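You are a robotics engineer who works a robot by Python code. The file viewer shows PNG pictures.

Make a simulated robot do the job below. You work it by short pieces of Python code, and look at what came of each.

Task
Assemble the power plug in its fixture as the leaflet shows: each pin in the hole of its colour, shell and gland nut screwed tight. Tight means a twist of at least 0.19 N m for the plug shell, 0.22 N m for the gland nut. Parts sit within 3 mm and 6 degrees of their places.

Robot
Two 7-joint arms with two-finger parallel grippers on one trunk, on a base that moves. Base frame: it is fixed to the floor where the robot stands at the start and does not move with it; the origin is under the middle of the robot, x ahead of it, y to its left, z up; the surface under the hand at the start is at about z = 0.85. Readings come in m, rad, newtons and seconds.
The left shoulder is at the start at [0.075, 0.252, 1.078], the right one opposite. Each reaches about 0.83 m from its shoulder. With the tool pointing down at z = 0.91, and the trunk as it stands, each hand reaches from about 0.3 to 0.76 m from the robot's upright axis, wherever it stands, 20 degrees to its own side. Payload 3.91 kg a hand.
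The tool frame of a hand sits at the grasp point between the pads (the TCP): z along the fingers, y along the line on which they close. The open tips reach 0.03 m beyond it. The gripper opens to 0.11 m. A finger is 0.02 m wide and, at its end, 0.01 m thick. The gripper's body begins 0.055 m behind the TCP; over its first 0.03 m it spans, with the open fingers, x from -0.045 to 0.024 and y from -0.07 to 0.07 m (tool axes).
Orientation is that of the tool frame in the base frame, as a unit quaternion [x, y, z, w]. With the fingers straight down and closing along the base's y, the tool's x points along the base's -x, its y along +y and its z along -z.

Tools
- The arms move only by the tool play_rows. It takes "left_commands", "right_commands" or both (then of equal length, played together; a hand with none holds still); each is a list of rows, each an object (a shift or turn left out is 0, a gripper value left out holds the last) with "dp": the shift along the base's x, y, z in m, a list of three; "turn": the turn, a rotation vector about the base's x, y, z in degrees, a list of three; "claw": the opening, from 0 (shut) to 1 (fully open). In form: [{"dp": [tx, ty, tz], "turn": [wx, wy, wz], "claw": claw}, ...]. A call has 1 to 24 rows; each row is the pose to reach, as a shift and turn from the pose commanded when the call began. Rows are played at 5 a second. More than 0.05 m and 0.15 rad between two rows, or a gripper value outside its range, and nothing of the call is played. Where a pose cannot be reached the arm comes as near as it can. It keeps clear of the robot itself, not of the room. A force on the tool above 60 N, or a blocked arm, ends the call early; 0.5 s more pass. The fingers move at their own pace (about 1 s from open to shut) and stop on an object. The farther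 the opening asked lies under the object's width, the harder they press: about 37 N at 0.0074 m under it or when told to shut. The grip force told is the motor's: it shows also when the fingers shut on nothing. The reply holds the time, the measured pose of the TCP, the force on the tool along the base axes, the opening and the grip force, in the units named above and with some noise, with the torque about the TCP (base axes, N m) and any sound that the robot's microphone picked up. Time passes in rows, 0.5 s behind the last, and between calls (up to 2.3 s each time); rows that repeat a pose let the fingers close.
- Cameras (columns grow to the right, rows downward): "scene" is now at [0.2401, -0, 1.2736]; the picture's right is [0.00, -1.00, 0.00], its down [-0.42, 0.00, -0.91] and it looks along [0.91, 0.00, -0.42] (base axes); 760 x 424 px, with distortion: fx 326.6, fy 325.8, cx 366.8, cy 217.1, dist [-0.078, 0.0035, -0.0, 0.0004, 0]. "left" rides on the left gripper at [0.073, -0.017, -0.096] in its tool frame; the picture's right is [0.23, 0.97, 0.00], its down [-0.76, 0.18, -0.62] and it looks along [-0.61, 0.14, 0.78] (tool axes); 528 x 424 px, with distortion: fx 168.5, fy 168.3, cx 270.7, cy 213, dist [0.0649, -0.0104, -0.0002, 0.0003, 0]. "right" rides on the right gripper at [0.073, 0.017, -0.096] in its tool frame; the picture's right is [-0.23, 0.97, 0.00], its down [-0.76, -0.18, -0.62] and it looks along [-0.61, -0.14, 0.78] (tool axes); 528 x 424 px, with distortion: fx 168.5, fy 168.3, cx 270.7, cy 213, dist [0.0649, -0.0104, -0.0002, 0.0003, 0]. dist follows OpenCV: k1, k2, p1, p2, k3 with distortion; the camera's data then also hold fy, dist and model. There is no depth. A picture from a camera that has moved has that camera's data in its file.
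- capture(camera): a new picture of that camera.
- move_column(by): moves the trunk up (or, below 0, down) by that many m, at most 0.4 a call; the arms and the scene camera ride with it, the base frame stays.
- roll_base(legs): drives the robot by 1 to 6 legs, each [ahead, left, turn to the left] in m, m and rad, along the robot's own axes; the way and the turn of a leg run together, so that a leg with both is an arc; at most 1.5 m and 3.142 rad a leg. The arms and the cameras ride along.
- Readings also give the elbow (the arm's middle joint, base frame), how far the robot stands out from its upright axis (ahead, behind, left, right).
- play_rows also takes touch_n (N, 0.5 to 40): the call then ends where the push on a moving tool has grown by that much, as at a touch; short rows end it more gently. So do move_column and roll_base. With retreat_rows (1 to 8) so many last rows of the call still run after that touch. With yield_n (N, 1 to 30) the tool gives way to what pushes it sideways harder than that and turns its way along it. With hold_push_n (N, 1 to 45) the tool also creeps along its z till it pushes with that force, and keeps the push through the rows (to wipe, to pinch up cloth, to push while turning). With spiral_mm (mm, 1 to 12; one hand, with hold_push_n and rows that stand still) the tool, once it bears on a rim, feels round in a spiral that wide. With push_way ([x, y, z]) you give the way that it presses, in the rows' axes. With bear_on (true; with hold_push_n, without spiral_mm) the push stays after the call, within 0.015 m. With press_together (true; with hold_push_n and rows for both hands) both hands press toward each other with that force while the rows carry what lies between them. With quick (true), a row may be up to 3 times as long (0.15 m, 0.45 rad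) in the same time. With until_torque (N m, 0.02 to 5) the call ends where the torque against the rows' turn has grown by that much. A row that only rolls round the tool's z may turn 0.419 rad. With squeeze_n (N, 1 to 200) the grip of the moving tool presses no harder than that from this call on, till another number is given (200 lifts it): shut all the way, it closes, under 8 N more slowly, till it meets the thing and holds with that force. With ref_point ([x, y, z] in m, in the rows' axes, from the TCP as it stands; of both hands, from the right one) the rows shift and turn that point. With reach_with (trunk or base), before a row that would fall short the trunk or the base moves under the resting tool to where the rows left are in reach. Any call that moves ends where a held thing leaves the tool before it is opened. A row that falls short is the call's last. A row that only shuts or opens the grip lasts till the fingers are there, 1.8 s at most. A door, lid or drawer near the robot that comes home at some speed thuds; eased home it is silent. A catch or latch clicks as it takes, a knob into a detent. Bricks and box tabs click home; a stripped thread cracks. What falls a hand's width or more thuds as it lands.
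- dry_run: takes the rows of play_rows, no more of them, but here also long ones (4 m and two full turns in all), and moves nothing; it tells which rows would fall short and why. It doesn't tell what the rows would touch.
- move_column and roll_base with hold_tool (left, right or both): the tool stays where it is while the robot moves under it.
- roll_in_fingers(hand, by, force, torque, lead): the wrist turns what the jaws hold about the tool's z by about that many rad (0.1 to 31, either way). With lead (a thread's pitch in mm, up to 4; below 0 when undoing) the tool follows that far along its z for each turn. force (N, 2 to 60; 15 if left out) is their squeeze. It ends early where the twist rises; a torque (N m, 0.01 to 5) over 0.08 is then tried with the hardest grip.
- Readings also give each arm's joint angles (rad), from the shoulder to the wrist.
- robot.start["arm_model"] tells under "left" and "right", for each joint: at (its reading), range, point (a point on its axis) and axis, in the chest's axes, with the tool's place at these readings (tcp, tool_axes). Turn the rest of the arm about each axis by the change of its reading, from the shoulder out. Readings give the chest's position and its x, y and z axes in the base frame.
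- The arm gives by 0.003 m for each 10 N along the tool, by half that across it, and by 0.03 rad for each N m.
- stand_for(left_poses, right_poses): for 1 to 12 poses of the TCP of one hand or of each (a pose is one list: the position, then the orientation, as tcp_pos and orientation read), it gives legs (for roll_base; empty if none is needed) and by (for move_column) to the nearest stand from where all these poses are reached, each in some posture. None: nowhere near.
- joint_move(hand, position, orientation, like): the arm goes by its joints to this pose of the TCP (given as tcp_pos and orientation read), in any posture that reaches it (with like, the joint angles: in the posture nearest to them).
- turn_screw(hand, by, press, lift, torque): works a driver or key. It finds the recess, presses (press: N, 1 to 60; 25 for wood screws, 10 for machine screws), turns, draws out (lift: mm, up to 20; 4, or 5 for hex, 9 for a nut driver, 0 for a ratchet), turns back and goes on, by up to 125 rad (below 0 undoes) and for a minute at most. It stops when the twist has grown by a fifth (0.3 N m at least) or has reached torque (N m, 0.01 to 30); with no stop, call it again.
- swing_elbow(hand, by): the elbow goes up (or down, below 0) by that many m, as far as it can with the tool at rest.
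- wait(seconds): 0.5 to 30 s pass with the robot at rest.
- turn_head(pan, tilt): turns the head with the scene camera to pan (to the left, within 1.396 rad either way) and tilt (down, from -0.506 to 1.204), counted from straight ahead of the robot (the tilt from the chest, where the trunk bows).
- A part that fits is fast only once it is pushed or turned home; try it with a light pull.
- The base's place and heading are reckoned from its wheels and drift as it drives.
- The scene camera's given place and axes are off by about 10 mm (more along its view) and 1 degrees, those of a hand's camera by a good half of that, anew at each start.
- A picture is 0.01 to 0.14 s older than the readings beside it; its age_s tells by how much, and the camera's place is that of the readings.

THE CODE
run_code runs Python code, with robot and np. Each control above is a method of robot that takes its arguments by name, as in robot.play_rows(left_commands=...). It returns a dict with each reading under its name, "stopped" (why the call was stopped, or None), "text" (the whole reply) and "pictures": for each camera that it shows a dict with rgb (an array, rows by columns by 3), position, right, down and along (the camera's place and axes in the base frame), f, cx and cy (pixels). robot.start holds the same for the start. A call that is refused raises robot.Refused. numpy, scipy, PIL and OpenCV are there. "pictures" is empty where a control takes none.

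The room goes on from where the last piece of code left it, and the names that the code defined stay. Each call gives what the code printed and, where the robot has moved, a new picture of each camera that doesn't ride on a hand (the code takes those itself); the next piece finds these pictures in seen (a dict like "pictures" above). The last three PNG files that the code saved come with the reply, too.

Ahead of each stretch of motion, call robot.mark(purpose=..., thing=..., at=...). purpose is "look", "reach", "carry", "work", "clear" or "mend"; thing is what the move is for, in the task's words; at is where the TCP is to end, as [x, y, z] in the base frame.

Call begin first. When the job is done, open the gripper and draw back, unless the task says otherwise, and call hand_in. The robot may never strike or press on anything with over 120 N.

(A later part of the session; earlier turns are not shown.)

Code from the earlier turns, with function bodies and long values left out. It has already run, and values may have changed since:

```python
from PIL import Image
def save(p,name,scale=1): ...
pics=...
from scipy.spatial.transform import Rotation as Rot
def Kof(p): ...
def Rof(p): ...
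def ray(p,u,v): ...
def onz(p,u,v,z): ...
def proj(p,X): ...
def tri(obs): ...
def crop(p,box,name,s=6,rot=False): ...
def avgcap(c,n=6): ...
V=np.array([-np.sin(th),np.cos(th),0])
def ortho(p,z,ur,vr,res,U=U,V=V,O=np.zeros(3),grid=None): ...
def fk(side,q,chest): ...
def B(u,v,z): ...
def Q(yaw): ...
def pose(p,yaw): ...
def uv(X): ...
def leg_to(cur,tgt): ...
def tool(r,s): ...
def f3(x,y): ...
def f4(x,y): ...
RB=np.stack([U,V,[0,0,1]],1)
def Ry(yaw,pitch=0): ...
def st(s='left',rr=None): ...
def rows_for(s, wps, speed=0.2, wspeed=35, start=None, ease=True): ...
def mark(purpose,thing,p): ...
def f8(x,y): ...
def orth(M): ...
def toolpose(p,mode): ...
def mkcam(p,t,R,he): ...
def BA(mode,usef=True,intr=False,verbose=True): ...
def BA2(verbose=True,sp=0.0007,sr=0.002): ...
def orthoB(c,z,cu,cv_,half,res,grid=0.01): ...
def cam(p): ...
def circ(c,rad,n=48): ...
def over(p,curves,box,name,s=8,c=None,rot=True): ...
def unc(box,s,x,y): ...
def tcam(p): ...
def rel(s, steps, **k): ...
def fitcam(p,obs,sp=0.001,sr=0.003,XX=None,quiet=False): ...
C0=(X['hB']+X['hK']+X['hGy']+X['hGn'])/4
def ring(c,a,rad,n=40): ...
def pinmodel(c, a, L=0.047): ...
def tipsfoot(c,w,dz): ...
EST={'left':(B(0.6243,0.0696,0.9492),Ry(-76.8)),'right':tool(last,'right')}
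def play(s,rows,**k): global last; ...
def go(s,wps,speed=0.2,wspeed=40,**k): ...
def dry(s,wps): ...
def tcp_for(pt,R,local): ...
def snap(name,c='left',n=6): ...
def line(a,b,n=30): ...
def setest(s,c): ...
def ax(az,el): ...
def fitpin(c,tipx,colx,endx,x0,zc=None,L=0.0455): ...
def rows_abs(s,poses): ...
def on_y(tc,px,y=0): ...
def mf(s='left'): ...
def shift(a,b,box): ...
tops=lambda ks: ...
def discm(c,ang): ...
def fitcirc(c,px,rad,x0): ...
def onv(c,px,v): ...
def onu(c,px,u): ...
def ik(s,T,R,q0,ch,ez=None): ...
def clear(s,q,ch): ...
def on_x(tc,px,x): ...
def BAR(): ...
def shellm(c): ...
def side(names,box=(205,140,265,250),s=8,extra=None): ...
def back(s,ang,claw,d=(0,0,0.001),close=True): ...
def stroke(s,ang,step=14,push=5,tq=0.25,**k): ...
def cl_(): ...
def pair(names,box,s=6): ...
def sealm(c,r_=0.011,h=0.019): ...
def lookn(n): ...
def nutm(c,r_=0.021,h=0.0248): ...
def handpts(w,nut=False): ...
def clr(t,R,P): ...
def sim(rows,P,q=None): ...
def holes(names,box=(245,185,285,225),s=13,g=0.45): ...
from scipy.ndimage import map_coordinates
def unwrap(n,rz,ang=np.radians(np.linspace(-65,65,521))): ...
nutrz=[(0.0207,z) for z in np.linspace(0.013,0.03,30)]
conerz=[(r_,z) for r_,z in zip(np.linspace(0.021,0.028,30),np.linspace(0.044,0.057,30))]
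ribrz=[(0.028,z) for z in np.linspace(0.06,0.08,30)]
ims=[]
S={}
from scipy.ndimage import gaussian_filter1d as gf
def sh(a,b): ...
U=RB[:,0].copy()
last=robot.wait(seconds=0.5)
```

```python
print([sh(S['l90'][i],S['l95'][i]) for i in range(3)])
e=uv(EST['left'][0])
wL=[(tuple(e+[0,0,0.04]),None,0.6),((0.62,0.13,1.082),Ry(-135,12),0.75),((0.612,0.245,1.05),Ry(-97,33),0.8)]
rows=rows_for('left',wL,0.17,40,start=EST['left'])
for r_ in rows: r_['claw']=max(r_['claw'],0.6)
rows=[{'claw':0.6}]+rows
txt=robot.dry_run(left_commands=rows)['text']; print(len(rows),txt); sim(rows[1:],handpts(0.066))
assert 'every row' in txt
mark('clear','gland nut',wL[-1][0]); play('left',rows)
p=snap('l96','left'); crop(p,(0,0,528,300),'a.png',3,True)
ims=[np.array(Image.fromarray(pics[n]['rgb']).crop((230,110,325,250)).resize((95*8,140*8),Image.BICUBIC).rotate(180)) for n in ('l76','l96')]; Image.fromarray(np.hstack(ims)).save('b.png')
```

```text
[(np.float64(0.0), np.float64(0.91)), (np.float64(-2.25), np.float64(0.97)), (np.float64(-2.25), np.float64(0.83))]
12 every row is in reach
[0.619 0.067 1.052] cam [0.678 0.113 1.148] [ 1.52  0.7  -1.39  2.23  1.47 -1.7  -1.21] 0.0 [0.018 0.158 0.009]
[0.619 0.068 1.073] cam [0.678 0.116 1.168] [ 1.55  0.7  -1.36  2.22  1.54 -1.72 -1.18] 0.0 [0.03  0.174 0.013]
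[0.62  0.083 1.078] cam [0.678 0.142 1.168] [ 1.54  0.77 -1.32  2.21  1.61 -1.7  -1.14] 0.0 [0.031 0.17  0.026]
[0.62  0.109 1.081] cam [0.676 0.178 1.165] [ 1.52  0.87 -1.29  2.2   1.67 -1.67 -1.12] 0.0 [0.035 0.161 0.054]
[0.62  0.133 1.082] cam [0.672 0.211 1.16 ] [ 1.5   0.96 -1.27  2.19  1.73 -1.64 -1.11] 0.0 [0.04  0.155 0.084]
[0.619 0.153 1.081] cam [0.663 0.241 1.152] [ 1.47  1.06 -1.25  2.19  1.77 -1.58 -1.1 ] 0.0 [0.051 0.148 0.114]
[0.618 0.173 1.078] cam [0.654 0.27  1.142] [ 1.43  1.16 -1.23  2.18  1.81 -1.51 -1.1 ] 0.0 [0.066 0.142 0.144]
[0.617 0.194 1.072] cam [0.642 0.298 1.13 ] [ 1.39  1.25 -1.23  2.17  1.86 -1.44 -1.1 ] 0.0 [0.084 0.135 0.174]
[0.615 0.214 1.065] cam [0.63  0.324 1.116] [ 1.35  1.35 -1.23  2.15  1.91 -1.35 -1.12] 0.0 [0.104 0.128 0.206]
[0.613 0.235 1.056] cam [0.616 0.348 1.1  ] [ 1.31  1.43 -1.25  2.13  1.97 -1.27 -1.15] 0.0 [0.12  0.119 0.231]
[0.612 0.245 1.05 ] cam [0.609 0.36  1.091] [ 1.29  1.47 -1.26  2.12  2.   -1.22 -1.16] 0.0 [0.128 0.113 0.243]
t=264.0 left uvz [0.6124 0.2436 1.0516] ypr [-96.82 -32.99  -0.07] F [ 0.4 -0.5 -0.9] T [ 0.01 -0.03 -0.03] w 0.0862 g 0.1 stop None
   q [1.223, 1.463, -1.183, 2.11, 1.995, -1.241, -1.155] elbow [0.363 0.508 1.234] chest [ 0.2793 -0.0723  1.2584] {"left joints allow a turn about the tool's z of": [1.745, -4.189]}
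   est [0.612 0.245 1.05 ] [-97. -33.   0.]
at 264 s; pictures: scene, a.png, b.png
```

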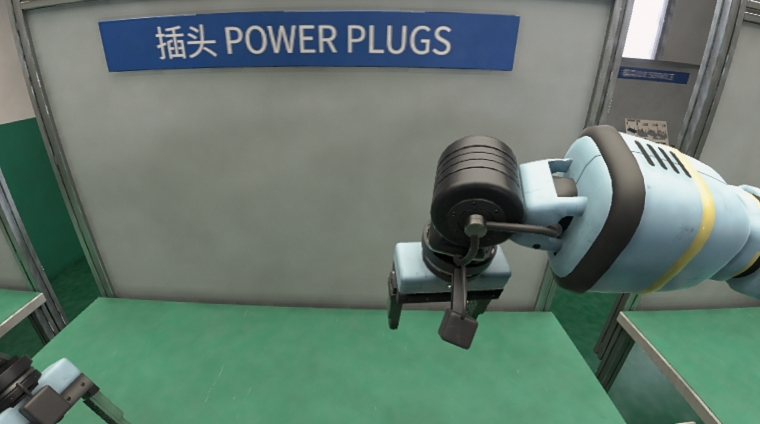

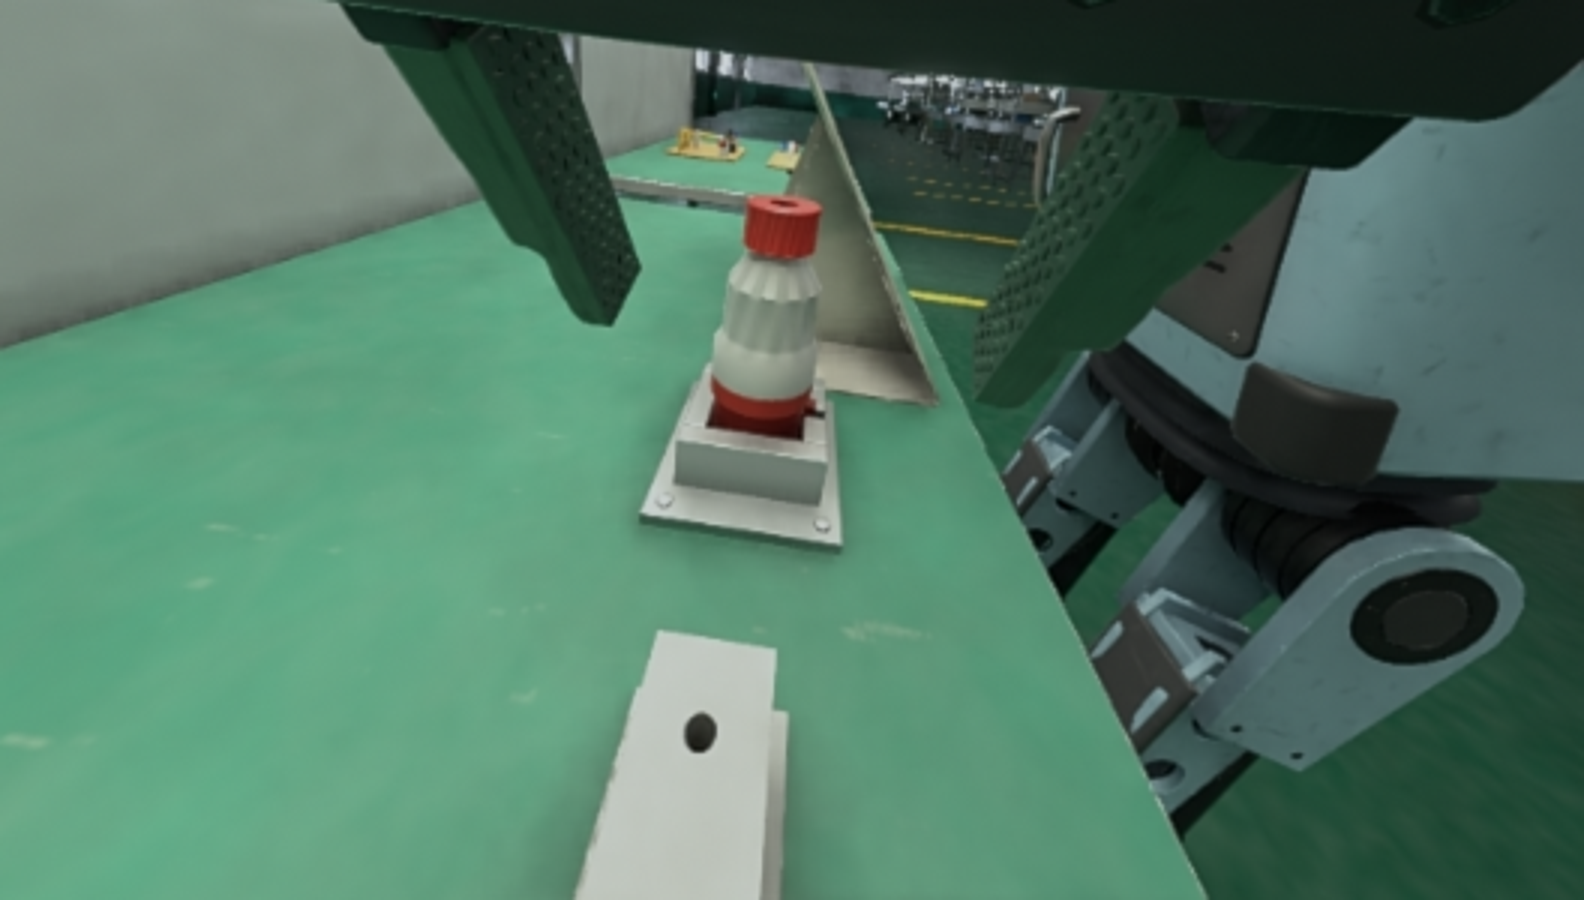

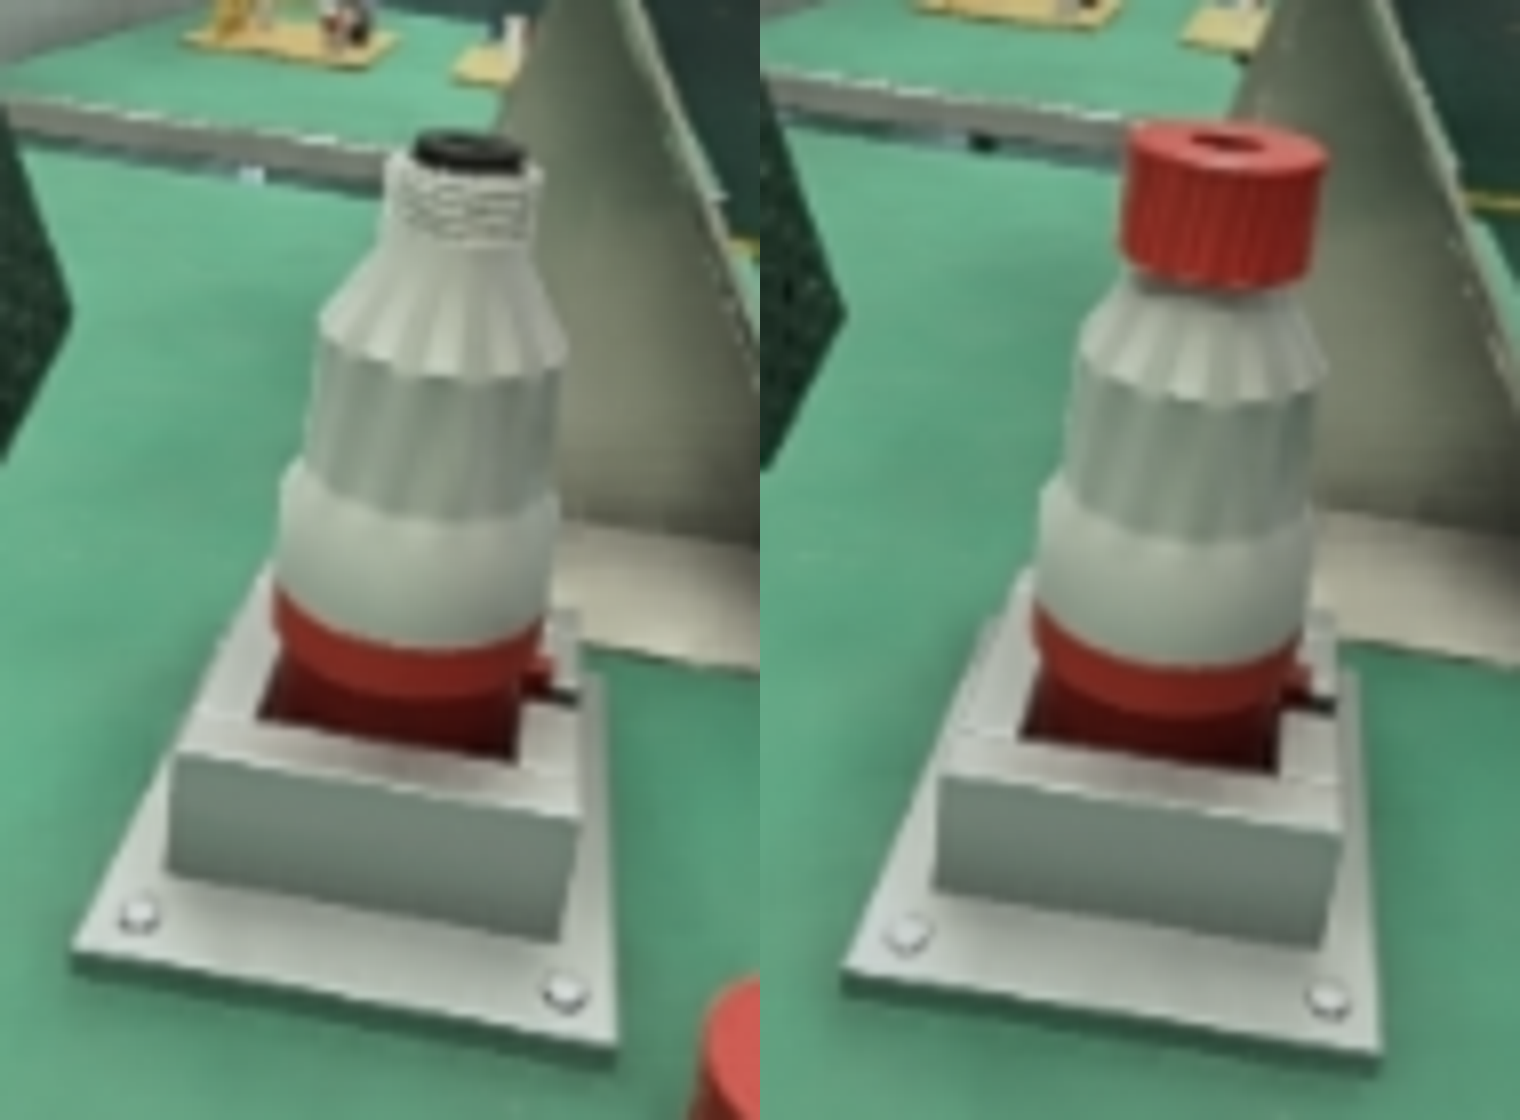

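```python
p=pics['l96']
c96=fitcam(p,{'sFL':f3(822,524),'sBL':f3(665,499),'fFL':f3(842,544),'fBL':f3(640,514),'rH':f3(701,733),'tBR':f3(658,630),'tFR':f3(777,649)},sp=0.003,sr=0.005)
over(p,shellm([*C0[:2],0.9157])[:3]+nutm([*C0[:2],1.021]),(235,150,300,245),'a.png',11,c96)
p=snap('r96','right'); Image.fromarray(p['rgb']).resize((1056,848)).rotate(180).save('b.png'); st('right')
```

```text
fit d [ 0.0002 -0.     -0.0009 -0.0022 -0.0023  0.0012] res px [-0.2  0.1 -0.2 -0.2  0.  -0.1  0.4  0.3 -0.1  0.2 -0.1 -0.2  0.2 -0.1] true tcp [0.6122 0.245  1.0491]
t=264.0 right uvz [ 0.7506 -0.1613  1.1776] ypr [  5.21 -19.93  -0.34] F [-0.3 -0.3 -0.1] T [ 0.02 -0.01  0.02] w 0.0886 g 0.0 stop None
   q [1.96, 0.504, -1.546, 1.864, -1.665, 1.545, -1.873] elbow [ 0.597 -0.46   1.325] chest [ 0.2793 -0.0723  1.2584] {"left joints allow a turn about the tool's z of": [1.745, -4.189]}
at 264 s; pictures: a.png, b.png
```

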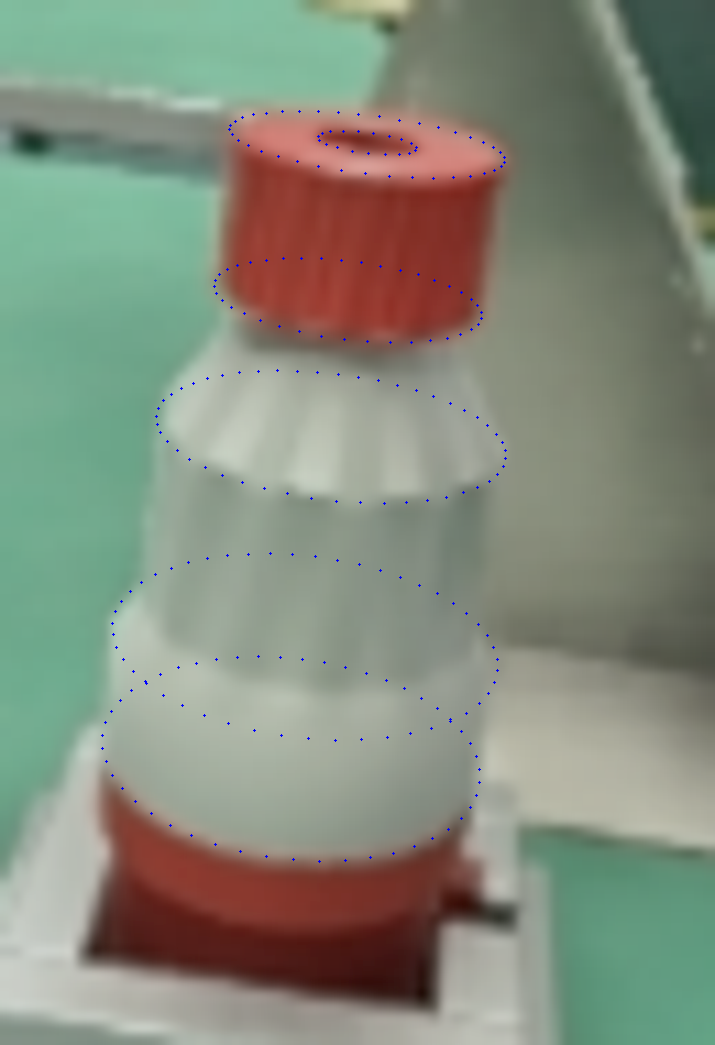

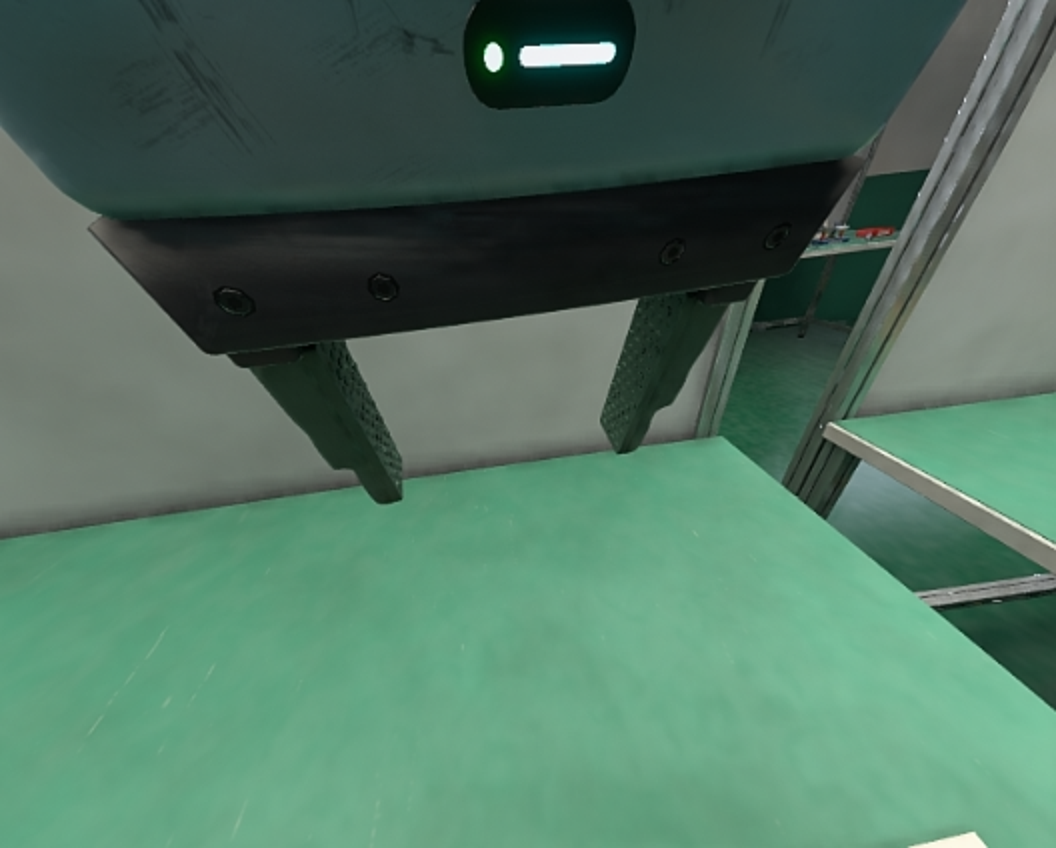

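Request:
hand_in()

```text
Handed in.
```

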